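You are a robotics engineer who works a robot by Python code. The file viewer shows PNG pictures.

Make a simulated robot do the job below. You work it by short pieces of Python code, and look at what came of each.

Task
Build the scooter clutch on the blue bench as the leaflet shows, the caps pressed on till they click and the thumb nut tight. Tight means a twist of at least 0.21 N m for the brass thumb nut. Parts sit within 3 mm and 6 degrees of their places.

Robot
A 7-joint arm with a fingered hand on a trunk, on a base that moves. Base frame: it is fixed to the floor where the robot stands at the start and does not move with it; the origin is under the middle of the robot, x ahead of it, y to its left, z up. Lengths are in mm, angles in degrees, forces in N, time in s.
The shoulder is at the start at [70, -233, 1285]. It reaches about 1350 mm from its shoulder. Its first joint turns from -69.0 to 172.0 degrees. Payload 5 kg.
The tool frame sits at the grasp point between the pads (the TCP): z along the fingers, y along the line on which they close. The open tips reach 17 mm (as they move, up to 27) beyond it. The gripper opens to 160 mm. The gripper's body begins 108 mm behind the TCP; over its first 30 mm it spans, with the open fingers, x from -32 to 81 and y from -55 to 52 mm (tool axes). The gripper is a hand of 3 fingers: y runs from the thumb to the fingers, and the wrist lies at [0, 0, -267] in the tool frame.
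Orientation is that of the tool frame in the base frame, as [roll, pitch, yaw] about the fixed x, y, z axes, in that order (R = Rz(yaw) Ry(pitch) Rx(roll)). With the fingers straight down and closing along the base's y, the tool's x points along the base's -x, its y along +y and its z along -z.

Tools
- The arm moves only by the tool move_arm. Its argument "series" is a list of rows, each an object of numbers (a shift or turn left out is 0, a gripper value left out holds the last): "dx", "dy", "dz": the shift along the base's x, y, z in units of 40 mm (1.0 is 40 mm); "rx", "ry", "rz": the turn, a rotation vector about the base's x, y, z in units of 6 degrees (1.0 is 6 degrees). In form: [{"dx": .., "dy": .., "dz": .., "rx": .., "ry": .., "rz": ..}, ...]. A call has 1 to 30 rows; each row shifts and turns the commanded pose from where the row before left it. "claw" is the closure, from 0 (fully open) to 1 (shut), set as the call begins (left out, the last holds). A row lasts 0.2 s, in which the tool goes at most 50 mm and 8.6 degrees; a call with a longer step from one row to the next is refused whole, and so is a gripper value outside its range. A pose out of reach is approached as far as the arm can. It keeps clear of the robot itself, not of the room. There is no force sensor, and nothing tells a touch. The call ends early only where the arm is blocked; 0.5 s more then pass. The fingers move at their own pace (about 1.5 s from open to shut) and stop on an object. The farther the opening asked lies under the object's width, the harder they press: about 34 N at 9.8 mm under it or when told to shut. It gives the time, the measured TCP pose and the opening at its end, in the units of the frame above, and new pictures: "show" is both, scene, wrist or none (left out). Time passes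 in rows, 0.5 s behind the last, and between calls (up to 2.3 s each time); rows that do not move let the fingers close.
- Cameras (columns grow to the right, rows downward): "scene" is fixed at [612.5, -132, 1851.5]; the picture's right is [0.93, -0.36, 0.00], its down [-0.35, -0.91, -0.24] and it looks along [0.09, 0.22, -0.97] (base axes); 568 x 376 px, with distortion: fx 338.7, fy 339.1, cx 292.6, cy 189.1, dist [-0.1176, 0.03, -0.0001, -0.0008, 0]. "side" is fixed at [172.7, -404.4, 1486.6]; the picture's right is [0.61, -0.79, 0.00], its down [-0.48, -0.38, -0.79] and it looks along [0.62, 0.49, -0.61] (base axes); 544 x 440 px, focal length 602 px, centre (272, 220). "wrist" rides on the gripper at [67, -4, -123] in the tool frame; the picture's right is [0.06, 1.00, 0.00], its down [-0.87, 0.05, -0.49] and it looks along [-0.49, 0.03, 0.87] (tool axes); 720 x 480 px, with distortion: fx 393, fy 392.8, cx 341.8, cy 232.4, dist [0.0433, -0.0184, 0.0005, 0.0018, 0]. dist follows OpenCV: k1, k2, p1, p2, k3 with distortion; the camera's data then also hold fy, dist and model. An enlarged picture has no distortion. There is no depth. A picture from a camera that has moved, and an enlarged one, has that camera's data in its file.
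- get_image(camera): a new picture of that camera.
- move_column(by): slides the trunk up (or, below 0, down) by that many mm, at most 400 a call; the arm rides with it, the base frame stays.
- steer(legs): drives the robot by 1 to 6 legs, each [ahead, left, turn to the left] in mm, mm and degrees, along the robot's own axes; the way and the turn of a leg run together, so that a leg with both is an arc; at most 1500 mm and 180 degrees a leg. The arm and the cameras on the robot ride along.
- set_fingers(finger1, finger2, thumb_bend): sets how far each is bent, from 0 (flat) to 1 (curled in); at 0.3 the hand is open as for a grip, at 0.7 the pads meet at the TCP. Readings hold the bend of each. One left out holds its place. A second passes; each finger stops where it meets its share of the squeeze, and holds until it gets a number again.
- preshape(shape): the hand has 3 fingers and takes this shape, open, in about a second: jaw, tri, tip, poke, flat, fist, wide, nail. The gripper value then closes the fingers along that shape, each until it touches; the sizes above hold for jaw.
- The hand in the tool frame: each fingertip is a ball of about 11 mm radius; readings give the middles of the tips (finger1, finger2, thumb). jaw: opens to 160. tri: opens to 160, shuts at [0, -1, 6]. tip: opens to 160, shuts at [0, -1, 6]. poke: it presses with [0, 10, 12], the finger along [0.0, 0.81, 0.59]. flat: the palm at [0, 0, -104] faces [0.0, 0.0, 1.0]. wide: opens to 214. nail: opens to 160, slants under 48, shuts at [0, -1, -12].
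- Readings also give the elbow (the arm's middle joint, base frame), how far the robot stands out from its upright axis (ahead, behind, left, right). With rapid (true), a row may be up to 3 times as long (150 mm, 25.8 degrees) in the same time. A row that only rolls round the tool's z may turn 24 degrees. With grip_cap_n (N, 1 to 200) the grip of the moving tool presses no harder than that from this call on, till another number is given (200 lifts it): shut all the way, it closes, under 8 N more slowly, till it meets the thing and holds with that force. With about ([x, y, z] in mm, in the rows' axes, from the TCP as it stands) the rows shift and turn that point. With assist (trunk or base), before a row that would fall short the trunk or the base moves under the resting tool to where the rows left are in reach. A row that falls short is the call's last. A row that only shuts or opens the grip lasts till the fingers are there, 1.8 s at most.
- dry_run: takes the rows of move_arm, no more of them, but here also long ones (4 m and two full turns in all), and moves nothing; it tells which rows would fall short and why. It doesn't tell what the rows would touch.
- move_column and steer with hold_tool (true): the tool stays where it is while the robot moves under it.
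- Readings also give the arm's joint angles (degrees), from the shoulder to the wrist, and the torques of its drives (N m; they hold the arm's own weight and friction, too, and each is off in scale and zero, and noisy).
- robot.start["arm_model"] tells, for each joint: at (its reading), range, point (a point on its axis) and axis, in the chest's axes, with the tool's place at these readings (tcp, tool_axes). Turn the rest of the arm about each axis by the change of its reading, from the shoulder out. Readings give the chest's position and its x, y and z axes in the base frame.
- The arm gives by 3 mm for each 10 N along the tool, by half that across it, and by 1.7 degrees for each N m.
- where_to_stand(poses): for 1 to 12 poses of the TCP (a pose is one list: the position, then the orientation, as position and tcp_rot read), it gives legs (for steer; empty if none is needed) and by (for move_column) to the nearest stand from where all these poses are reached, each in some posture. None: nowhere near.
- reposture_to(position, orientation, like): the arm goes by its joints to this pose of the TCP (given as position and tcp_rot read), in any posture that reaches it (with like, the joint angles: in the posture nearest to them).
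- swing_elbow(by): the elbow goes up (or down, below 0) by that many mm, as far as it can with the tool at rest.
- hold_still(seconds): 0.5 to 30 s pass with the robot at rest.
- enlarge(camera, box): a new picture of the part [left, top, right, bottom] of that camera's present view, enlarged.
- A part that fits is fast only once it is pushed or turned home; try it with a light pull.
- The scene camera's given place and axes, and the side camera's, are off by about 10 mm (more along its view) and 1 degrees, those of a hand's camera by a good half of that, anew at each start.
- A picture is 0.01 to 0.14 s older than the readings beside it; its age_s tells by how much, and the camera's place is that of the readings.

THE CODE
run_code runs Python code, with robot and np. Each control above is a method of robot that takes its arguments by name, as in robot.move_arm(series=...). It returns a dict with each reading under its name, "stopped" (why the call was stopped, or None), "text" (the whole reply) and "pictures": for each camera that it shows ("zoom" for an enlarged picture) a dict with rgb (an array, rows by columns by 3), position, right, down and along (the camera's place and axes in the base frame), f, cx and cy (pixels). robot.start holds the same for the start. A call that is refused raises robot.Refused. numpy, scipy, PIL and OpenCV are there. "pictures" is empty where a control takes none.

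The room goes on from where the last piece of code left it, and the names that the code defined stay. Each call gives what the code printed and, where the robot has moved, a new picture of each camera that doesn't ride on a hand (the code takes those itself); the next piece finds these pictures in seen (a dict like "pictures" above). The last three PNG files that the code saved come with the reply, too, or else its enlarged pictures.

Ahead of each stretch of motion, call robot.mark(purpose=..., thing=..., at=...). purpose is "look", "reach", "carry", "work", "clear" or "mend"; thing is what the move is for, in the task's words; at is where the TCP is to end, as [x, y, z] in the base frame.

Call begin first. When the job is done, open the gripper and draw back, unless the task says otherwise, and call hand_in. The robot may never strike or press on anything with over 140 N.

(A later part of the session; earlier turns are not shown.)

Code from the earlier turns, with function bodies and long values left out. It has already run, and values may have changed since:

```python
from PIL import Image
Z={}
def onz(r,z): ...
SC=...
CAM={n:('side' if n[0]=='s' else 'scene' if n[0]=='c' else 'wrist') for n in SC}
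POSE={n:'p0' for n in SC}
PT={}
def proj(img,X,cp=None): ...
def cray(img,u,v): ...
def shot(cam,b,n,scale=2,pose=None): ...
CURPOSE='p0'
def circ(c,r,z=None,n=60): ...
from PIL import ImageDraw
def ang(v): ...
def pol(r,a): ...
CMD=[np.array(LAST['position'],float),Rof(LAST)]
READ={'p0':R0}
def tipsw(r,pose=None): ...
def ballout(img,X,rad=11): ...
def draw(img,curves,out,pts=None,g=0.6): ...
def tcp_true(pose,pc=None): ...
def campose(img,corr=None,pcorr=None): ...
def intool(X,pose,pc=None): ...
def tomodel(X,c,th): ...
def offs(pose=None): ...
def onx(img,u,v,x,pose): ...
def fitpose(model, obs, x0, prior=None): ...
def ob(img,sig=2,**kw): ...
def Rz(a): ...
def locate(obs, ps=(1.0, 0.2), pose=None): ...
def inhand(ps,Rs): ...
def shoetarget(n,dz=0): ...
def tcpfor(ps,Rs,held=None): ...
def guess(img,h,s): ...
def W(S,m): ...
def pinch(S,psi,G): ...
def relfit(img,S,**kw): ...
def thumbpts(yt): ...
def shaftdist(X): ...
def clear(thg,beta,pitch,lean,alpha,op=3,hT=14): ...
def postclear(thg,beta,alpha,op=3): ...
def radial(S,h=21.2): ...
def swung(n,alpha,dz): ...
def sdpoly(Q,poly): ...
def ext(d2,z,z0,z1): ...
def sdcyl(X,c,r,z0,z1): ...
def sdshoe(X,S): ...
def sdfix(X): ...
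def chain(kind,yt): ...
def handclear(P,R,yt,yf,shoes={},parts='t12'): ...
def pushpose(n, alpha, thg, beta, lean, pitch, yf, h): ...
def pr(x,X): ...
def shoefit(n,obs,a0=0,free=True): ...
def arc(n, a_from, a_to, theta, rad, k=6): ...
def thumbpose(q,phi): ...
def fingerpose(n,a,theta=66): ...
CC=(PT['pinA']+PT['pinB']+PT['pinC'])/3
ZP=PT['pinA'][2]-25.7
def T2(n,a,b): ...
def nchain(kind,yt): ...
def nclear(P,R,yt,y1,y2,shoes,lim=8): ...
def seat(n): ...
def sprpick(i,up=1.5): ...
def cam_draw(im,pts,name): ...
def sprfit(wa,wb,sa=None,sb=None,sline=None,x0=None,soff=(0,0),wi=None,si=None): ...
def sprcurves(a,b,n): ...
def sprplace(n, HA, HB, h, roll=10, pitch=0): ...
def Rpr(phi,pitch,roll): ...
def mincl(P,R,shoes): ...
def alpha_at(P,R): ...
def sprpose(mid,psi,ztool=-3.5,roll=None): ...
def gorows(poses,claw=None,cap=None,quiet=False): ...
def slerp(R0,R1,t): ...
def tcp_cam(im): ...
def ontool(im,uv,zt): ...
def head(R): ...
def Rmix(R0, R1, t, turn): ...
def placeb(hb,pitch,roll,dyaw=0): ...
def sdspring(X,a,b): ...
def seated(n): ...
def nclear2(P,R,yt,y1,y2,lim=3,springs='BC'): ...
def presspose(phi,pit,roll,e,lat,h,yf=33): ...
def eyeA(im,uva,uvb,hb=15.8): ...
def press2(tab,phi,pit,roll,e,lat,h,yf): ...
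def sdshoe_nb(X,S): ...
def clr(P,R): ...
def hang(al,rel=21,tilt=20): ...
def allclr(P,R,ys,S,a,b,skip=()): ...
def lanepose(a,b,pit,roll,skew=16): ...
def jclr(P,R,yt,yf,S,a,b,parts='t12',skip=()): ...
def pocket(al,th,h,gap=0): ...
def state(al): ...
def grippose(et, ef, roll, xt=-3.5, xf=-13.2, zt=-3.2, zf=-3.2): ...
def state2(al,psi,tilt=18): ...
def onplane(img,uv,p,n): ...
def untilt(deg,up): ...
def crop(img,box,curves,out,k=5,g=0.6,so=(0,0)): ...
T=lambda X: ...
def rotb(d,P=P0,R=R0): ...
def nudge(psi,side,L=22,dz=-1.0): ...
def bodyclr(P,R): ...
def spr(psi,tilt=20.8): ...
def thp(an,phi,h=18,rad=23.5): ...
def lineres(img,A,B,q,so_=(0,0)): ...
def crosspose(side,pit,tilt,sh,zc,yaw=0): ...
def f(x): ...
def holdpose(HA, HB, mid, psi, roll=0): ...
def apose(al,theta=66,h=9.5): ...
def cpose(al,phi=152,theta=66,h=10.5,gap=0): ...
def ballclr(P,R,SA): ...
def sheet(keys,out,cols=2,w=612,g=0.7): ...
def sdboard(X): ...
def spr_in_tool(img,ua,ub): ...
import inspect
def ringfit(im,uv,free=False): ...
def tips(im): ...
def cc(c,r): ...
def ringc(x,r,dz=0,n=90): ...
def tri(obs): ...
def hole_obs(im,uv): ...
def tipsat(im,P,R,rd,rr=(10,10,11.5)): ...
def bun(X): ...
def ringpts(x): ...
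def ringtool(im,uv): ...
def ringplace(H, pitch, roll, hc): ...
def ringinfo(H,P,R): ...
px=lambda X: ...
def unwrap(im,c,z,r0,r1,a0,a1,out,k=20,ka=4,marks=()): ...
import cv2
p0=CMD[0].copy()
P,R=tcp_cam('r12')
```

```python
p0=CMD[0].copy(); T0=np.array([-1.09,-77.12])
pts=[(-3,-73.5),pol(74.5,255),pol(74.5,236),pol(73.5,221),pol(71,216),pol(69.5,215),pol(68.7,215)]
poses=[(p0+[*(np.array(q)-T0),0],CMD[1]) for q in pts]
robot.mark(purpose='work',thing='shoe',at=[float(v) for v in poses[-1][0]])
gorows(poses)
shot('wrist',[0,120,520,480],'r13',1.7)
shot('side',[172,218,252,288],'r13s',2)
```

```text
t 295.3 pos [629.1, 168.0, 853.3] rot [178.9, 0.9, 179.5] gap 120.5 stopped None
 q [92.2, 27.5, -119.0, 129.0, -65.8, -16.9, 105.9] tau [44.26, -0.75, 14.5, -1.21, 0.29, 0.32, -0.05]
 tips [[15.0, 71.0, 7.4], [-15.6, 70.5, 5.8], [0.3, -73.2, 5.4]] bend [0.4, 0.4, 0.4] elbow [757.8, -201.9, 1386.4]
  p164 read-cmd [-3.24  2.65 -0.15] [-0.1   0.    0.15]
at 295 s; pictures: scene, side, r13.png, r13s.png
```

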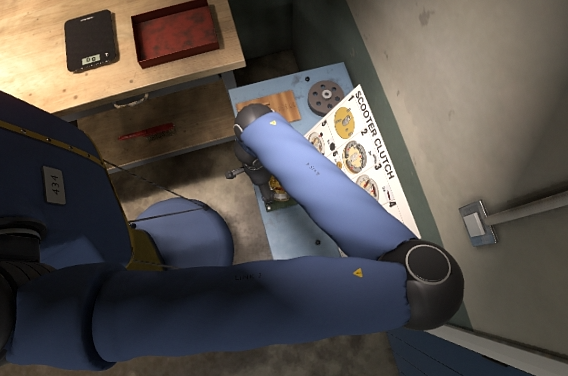

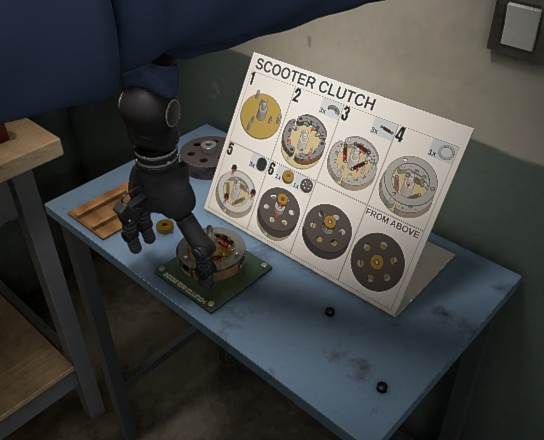

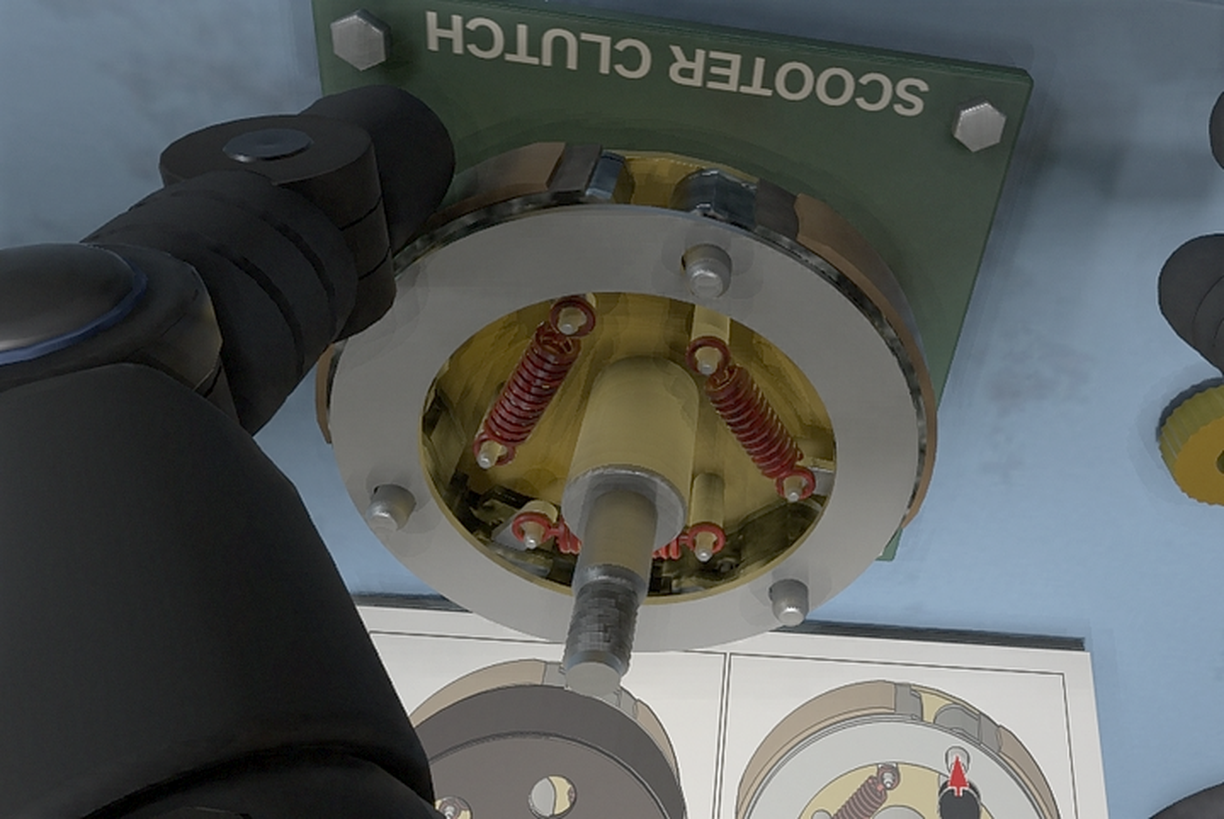

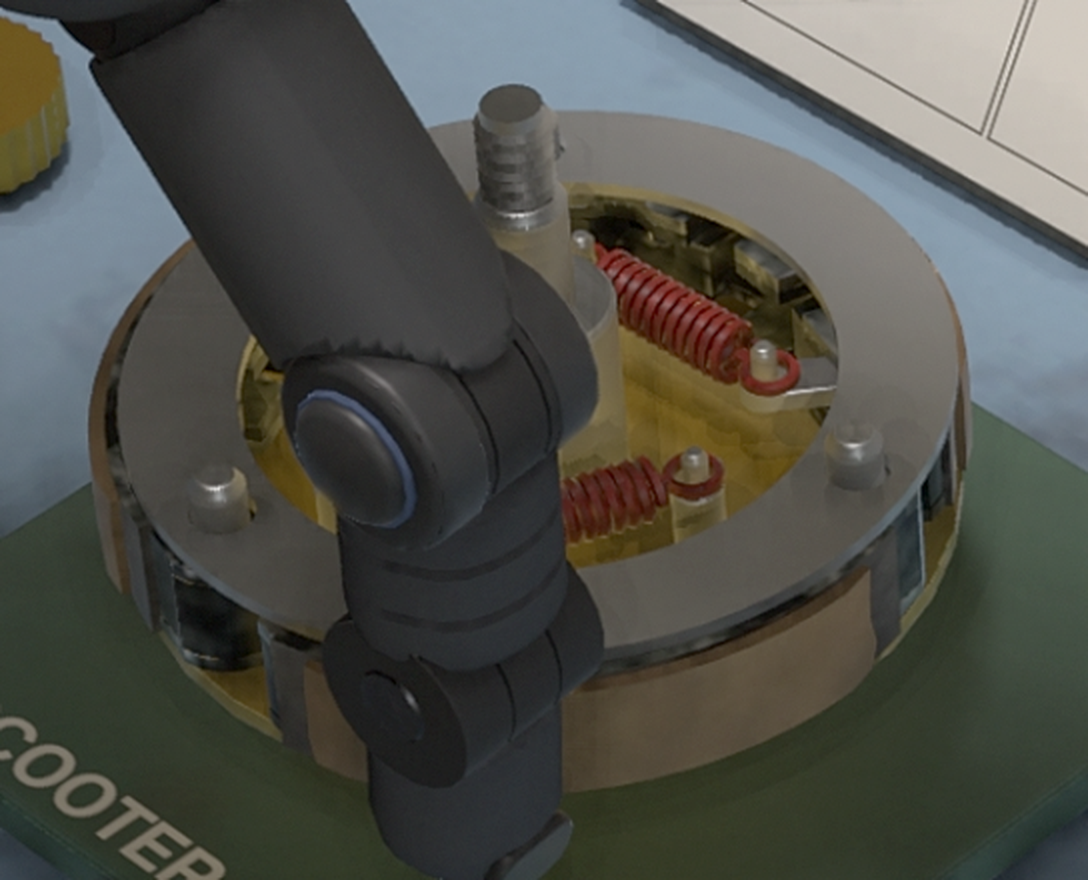

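```python
locate(ob('r13',1.5,pinA=(709,284),pinB=(381,521),pinC=(793,617),shaft=(592,679))+ob('r13',2,postA=(706,367),postB=(485,462),postC=(703,554))+ob('r13',3,boltSW=(358,42),boltNW=(981,127)))
unwrap('r13',CC,ZP+17.3,50,64,30,300,'v1.png',k=30,ka=4.5,marks=(54,56,57,58,59,60))
for im,uv in (('r11',(542,259)),('r12',(588,283)),('r13',(569,327))):
    X=onz(cray(im,*uv),ZP+20.3); print(im,X,np.linalg.norm((X-PT['postB'])[:2]),ang(X-PT['pinB']))
a=Image.open('r10s.png').crop((230,560,900,830)); b=Image.open('r13s.png').crop((230,560,900,830))
M=Image.new('RGB',(1340,1080)); M.paste(a.resize((1340,540)),(0,0)); M.paste(b.resize((1340,540)),(0,540)); M.save('v2.png')
```

```text
locate [ 0.93 -0.27 -0.68 -0.06  0.02  0.06] res [-1.2  -0.02  0.64  0.99 -1.29 -0.21  0.58 -0.94  0.87  0.7   0.02 -0.17  0.1   0.86 -0.35 -0.76  0.55 -0.14]
true-cmd (array([-2.3 ,  2.38, -0.83]), array([-0.16,  0.02,  0.21]))
r11 [656.38 123.31 854.32] 35.1113054519656 139.78430220121174
r12 [656.37 123.23 854.32] 35.08160664235942 139.8529661456655
r13 [656.08 123.78 854.32] 35.60096134119239 139.6087337617488
at 295 s; pictures: v1.png, v2.png
```

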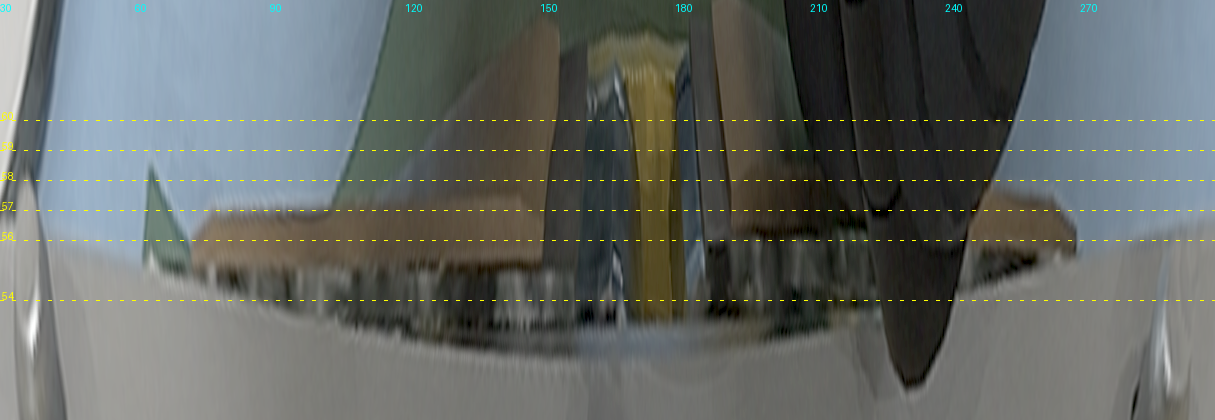

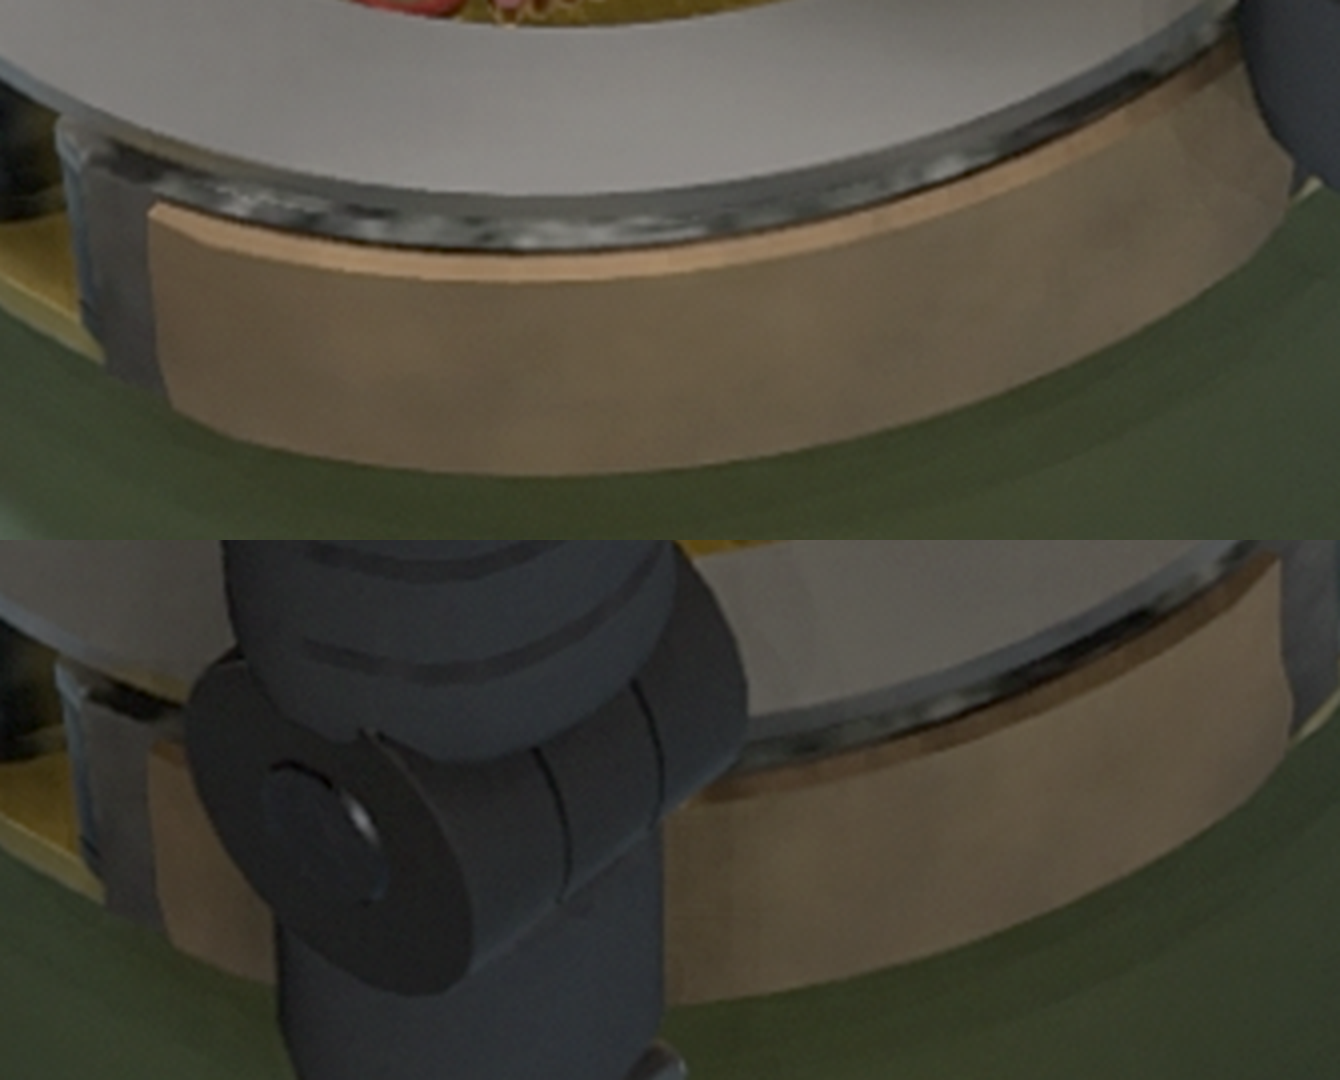

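```python
p0=CMD[0].copy()
gorows([(p0+[*pol(1.1,35),0],CMD[1])])
shot('wrist',[0,120,520,480],'r14',1.7)
shot('side',[172,218,252,288],'r14s',2)
a=Image.open('r10s.png').crop((230,560,900,830)); b=Image.open('r14s.png').crop((230,560,900,830))
M=Image.new('RGB',(1340,1080)); M.paste(a.resize((1340,540)),(0,0)); M.paste(b.resize((1340,540)),(0,540)); M.save('v2.png')
```

```text
t 295.8 pos [630.7, 166.0, 851.5] rot [178.9, 0.8, 179.5] gap 120.2 stopped None
 q [92.1, 27.5, -118.9, 128.9, -65.7, -16.9, 105.8] tau [44.51, -1.45, 14.36, -1.31, 0.23, 0.32, -0.02]
 tips [[15.0, 71.0, 7.4], [-15.6, 70.5, 5.8], [-0.1, -72.4, 4.3]] bend [0.4, 0.4, 0.4] elbow [757.8, -201.9, 1386.4]
  p165 read-cmd [-2.54  0.02 -1.95] [-0.1   0.1   0.15]
at 296 s; pictures: scene, side, r14.png, r14s.png, v2.png
```

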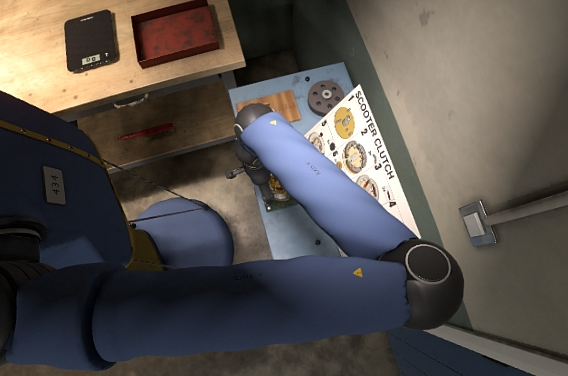

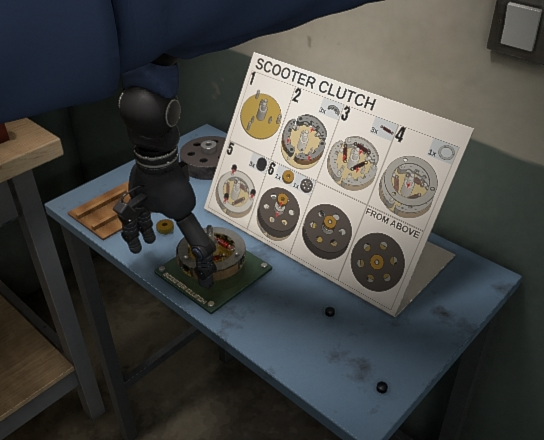

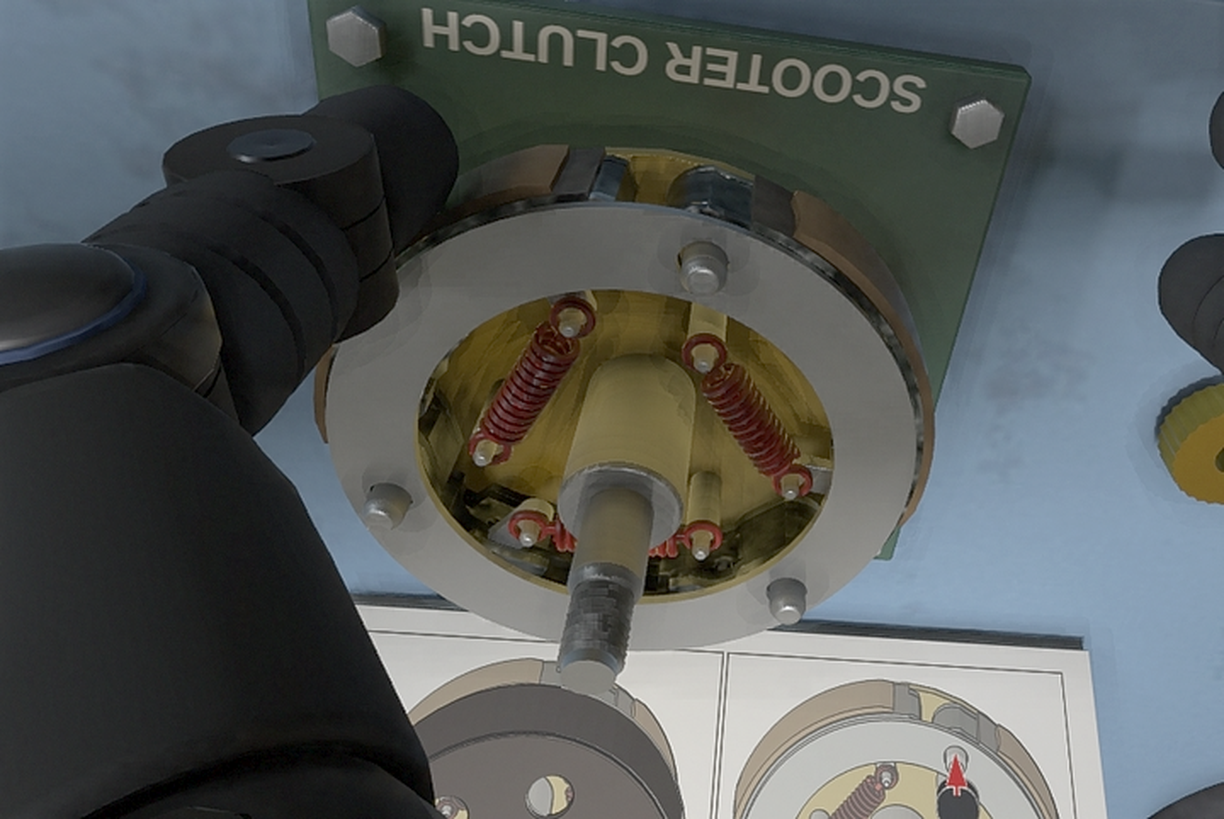

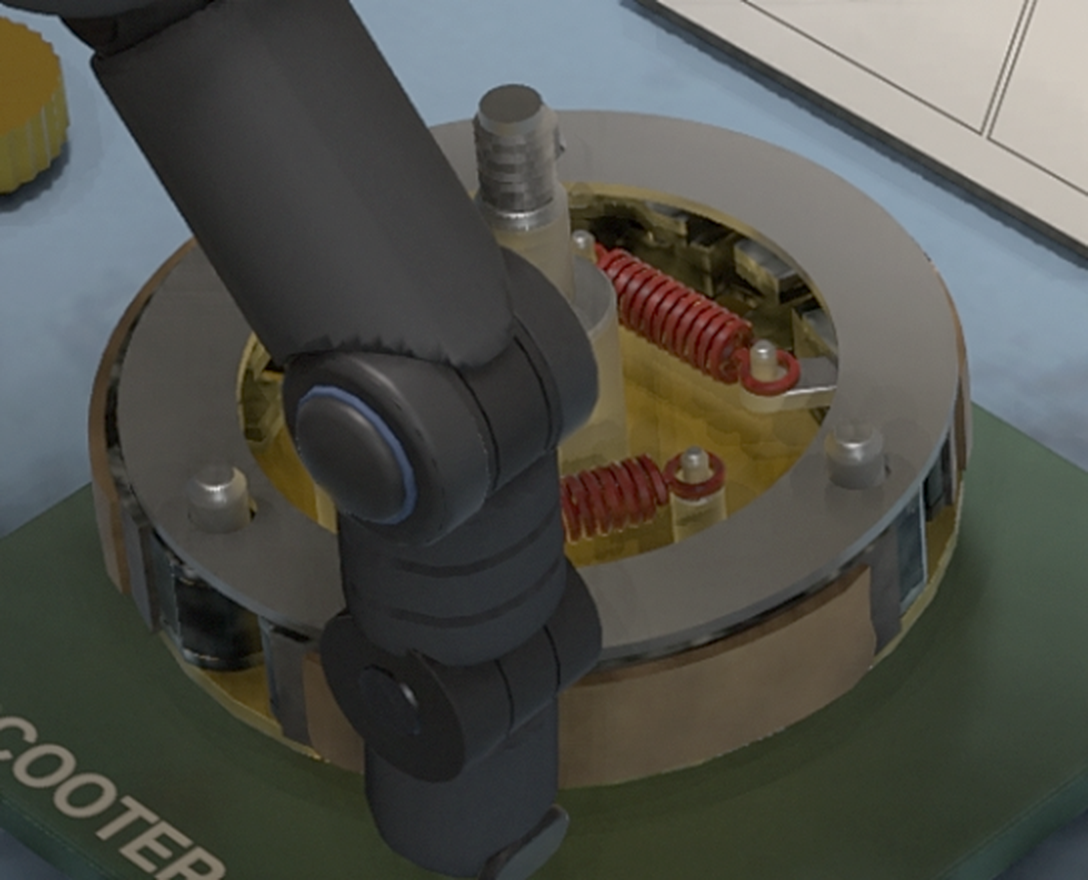

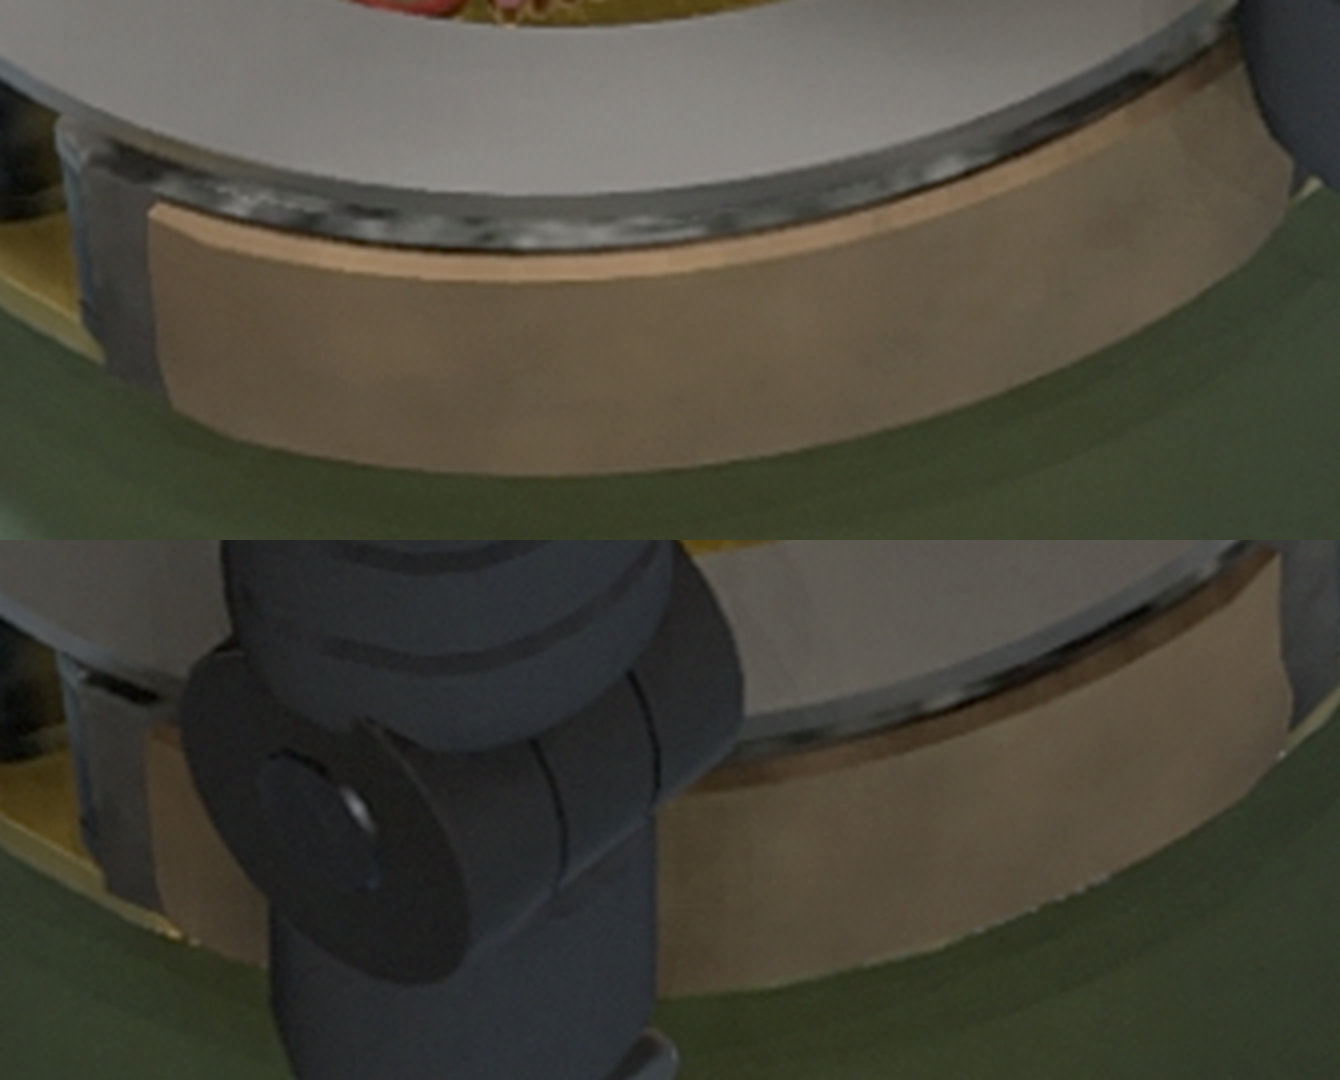

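```python
shot('side',[315,300,345,324],'k1s',2)
shot('side',[367,375,397,399],'k2s',2)
shot('side',[214,150,274,220],'lf5',2)
shot('scene',[296,228,340,258],'k1c',2)
shot('scene',[290,279,334,309],'k2c',2)
shot('scene',[285,64,329,94],'k3c',2)
sheet(['k1s','k2s','k1c','k2c','k3c'],'v1.png',cols=2,g=0.5)
Image.open('lf5.png').save('v2.png'); Image.open('k1s.png').point(lambda v:255*(v/255)**.5).save('v3.png')
```

```text
at 296 s; pictures: v1.png, v2.png, v3.png
```

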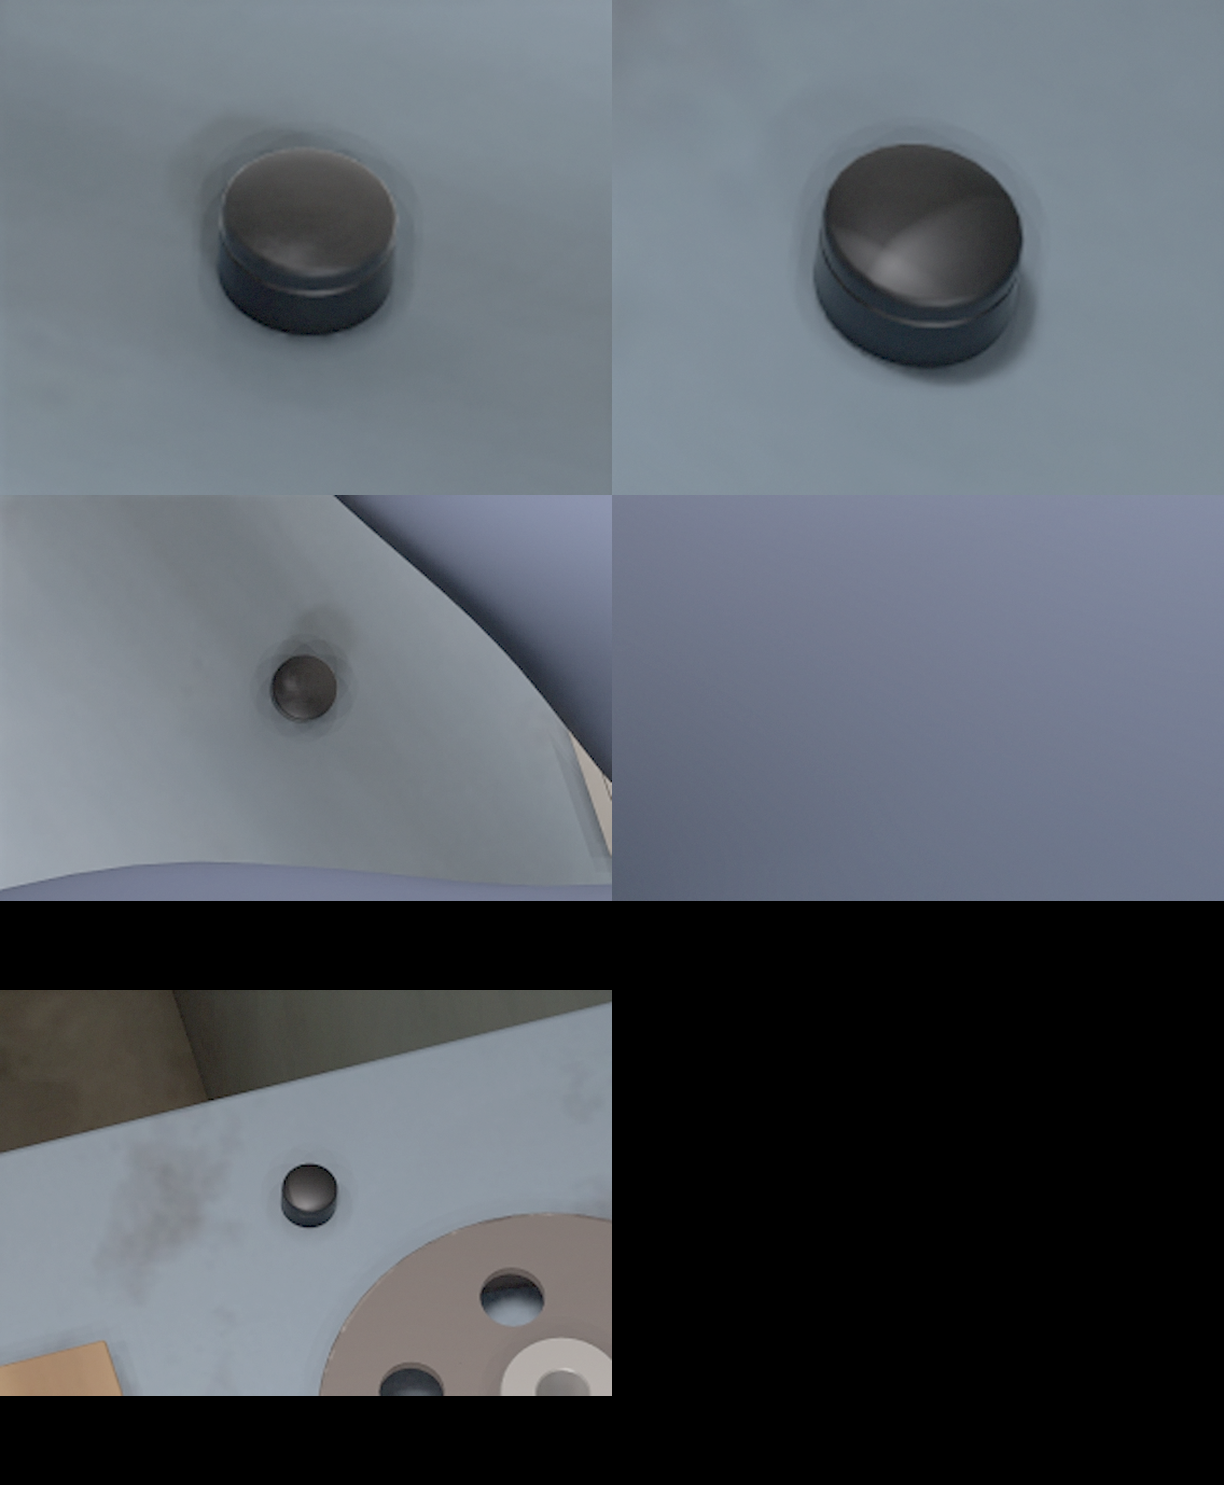

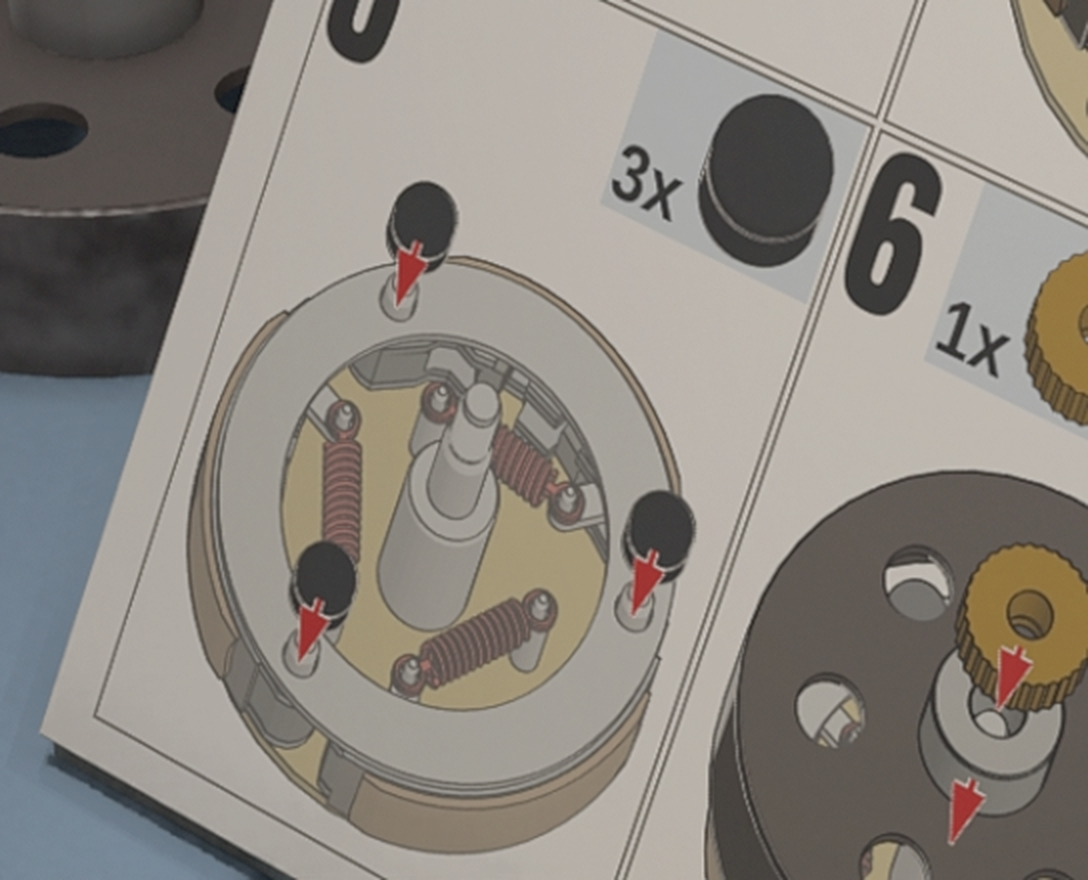

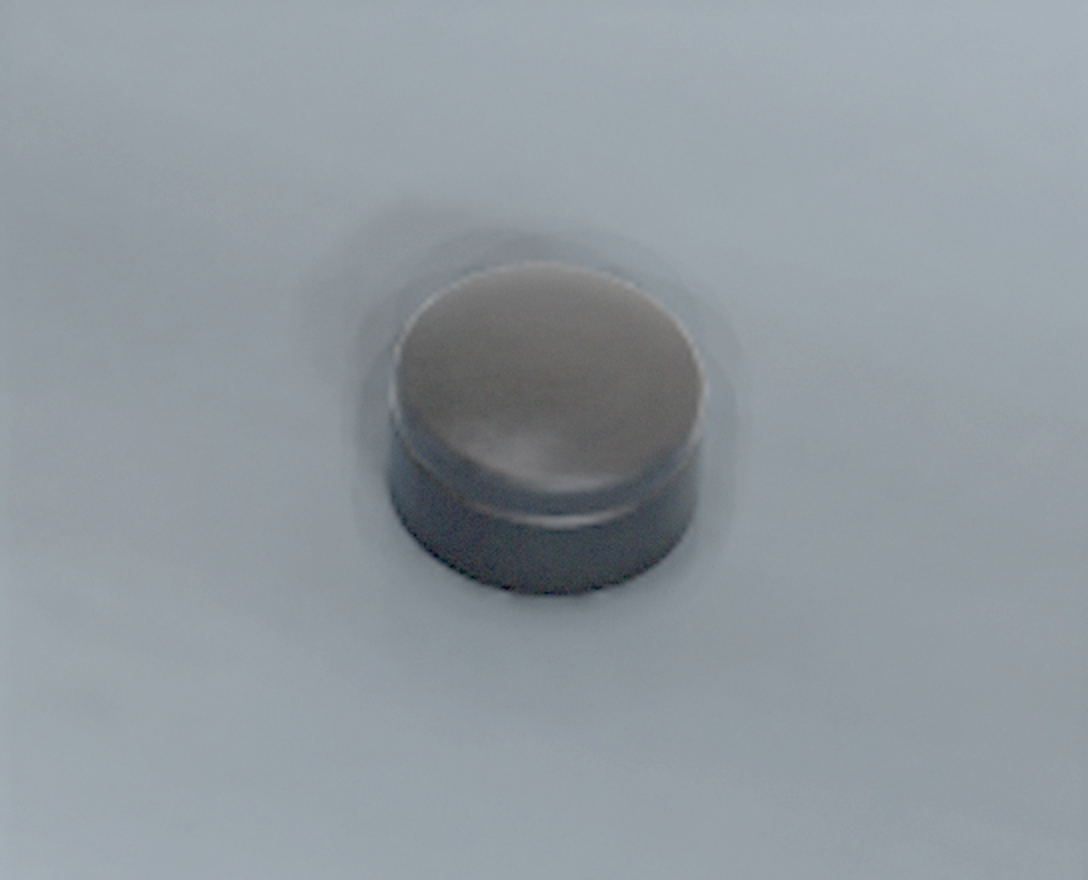

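```python
f=1088/612
b1=onz(cray('k1s',544,483),800.8); print('cap1 base',b1)
o,_=campose('k1s'); dpx=np.linalg.norm(proj('k1s',b1+[0,0,10])-proj('k1s',b1))/10
rt=np.cross(b1-o,[0,0,1]); rt/=np.linalg.norm(rt); s=np.linalg.norm(proj('k1s',b1+rt)-proj('k1s',b1)); print(s,dpx,'dia',314/s,'h',(483-380)/dpx)
b2=onz(cray('k2s',(916-612)*f,288*f),800.8); print('cap2 base',b2)
w=Z['k1c']['rgb'].shape[1]*2/612
print('cap1 scene',onz(cray('k1c',305*w,(687-495)*w),809),'cap3',onz(cray('k3c',310*w,(1189-990)*w),809))
draw('k1s',[circ(b1,8),circ(b1+[0,0,8],8),circ(b1+[0,0,9],7)],'v1.png',g=.5)
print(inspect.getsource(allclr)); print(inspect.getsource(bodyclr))
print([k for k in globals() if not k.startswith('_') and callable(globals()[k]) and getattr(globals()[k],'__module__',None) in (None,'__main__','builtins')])
```

```text
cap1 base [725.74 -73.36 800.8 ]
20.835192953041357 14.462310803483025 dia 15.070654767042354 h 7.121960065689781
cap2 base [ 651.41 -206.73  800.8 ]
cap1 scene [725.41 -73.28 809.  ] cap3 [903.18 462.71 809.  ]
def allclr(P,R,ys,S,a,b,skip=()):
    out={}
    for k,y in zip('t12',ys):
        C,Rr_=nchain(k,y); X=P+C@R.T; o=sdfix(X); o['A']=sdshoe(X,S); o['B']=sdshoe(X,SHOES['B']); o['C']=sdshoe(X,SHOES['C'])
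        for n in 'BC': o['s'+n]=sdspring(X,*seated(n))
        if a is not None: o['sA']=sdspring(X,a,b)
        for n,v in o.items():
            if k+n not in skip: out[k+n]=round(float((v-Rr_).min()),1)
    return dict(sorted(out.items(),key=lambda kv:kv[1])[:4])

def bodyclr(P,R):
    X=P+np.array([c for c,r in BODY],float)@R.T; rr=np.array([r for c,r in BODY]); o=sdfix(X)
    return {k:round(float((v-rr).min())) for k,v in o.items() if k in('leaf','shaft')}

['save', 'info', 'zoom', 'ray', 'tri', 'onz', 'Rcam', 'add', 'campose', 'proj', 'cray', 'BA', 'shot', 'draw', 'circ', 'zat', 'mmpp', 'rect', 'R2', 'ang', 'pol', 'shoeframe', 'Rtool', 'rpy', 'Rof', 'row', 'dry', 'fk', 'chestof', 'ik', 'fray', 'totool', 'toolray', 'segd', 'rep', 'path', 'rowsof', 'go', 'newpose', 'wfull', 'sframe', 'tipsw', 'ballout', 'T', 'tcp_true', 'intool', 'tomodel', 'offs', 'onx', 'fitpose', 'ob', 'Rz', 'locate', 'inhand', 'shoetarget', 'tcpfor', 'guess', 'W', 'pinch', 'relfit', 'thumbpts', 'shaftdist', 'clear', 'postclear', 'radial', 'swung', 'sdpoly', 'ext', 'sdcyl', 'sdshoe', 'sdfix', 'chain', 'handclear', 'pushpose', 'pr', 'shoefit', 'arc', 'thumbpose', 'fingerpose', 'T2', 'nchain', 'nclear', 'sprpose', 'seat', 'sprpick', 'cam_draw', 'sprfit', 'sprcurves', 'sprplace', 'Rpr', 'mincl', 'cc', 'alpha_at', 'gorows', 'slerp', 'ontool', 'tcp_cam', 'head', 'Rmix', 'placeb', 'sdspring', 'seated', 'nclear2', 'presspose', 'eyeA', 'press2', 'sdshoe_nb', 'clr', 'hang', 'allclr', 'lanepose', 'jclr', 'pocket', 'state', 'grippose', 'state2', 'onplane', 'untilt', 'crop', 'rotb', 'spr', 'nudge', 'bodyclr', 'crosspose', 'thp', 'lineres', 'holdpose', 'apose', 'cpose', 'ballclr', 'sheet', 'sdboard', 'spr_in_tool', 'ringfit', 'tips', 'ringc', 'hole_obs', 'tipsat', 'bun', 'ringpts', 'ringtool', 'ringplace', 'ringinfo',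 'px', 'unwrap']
at 296 s; pictures: v1.png
```

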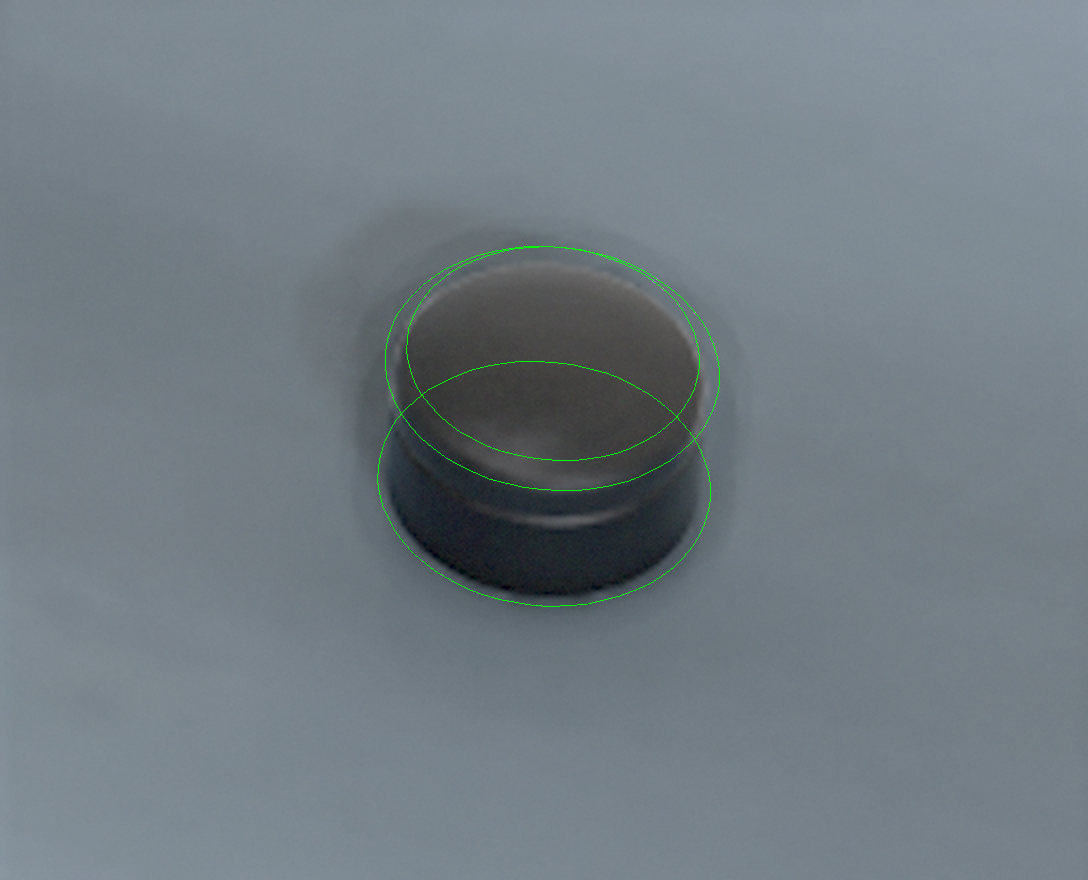

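```python
for i,n in enumerate(['r48','r50','r57']):
    a_=np.asarray(Z[n]['rgb']); im=Image.fromarray((255*(a_/255.)**.5).astype(np.uint8)); im=im.resize((int(im.width*SC[n]),int(im.height*SC[n])),Image.LANCZOS); im.save('v%d.png'%(i+1))
```

```text
at 296 s; pictures: v1.png, v2.png, v3.png
```

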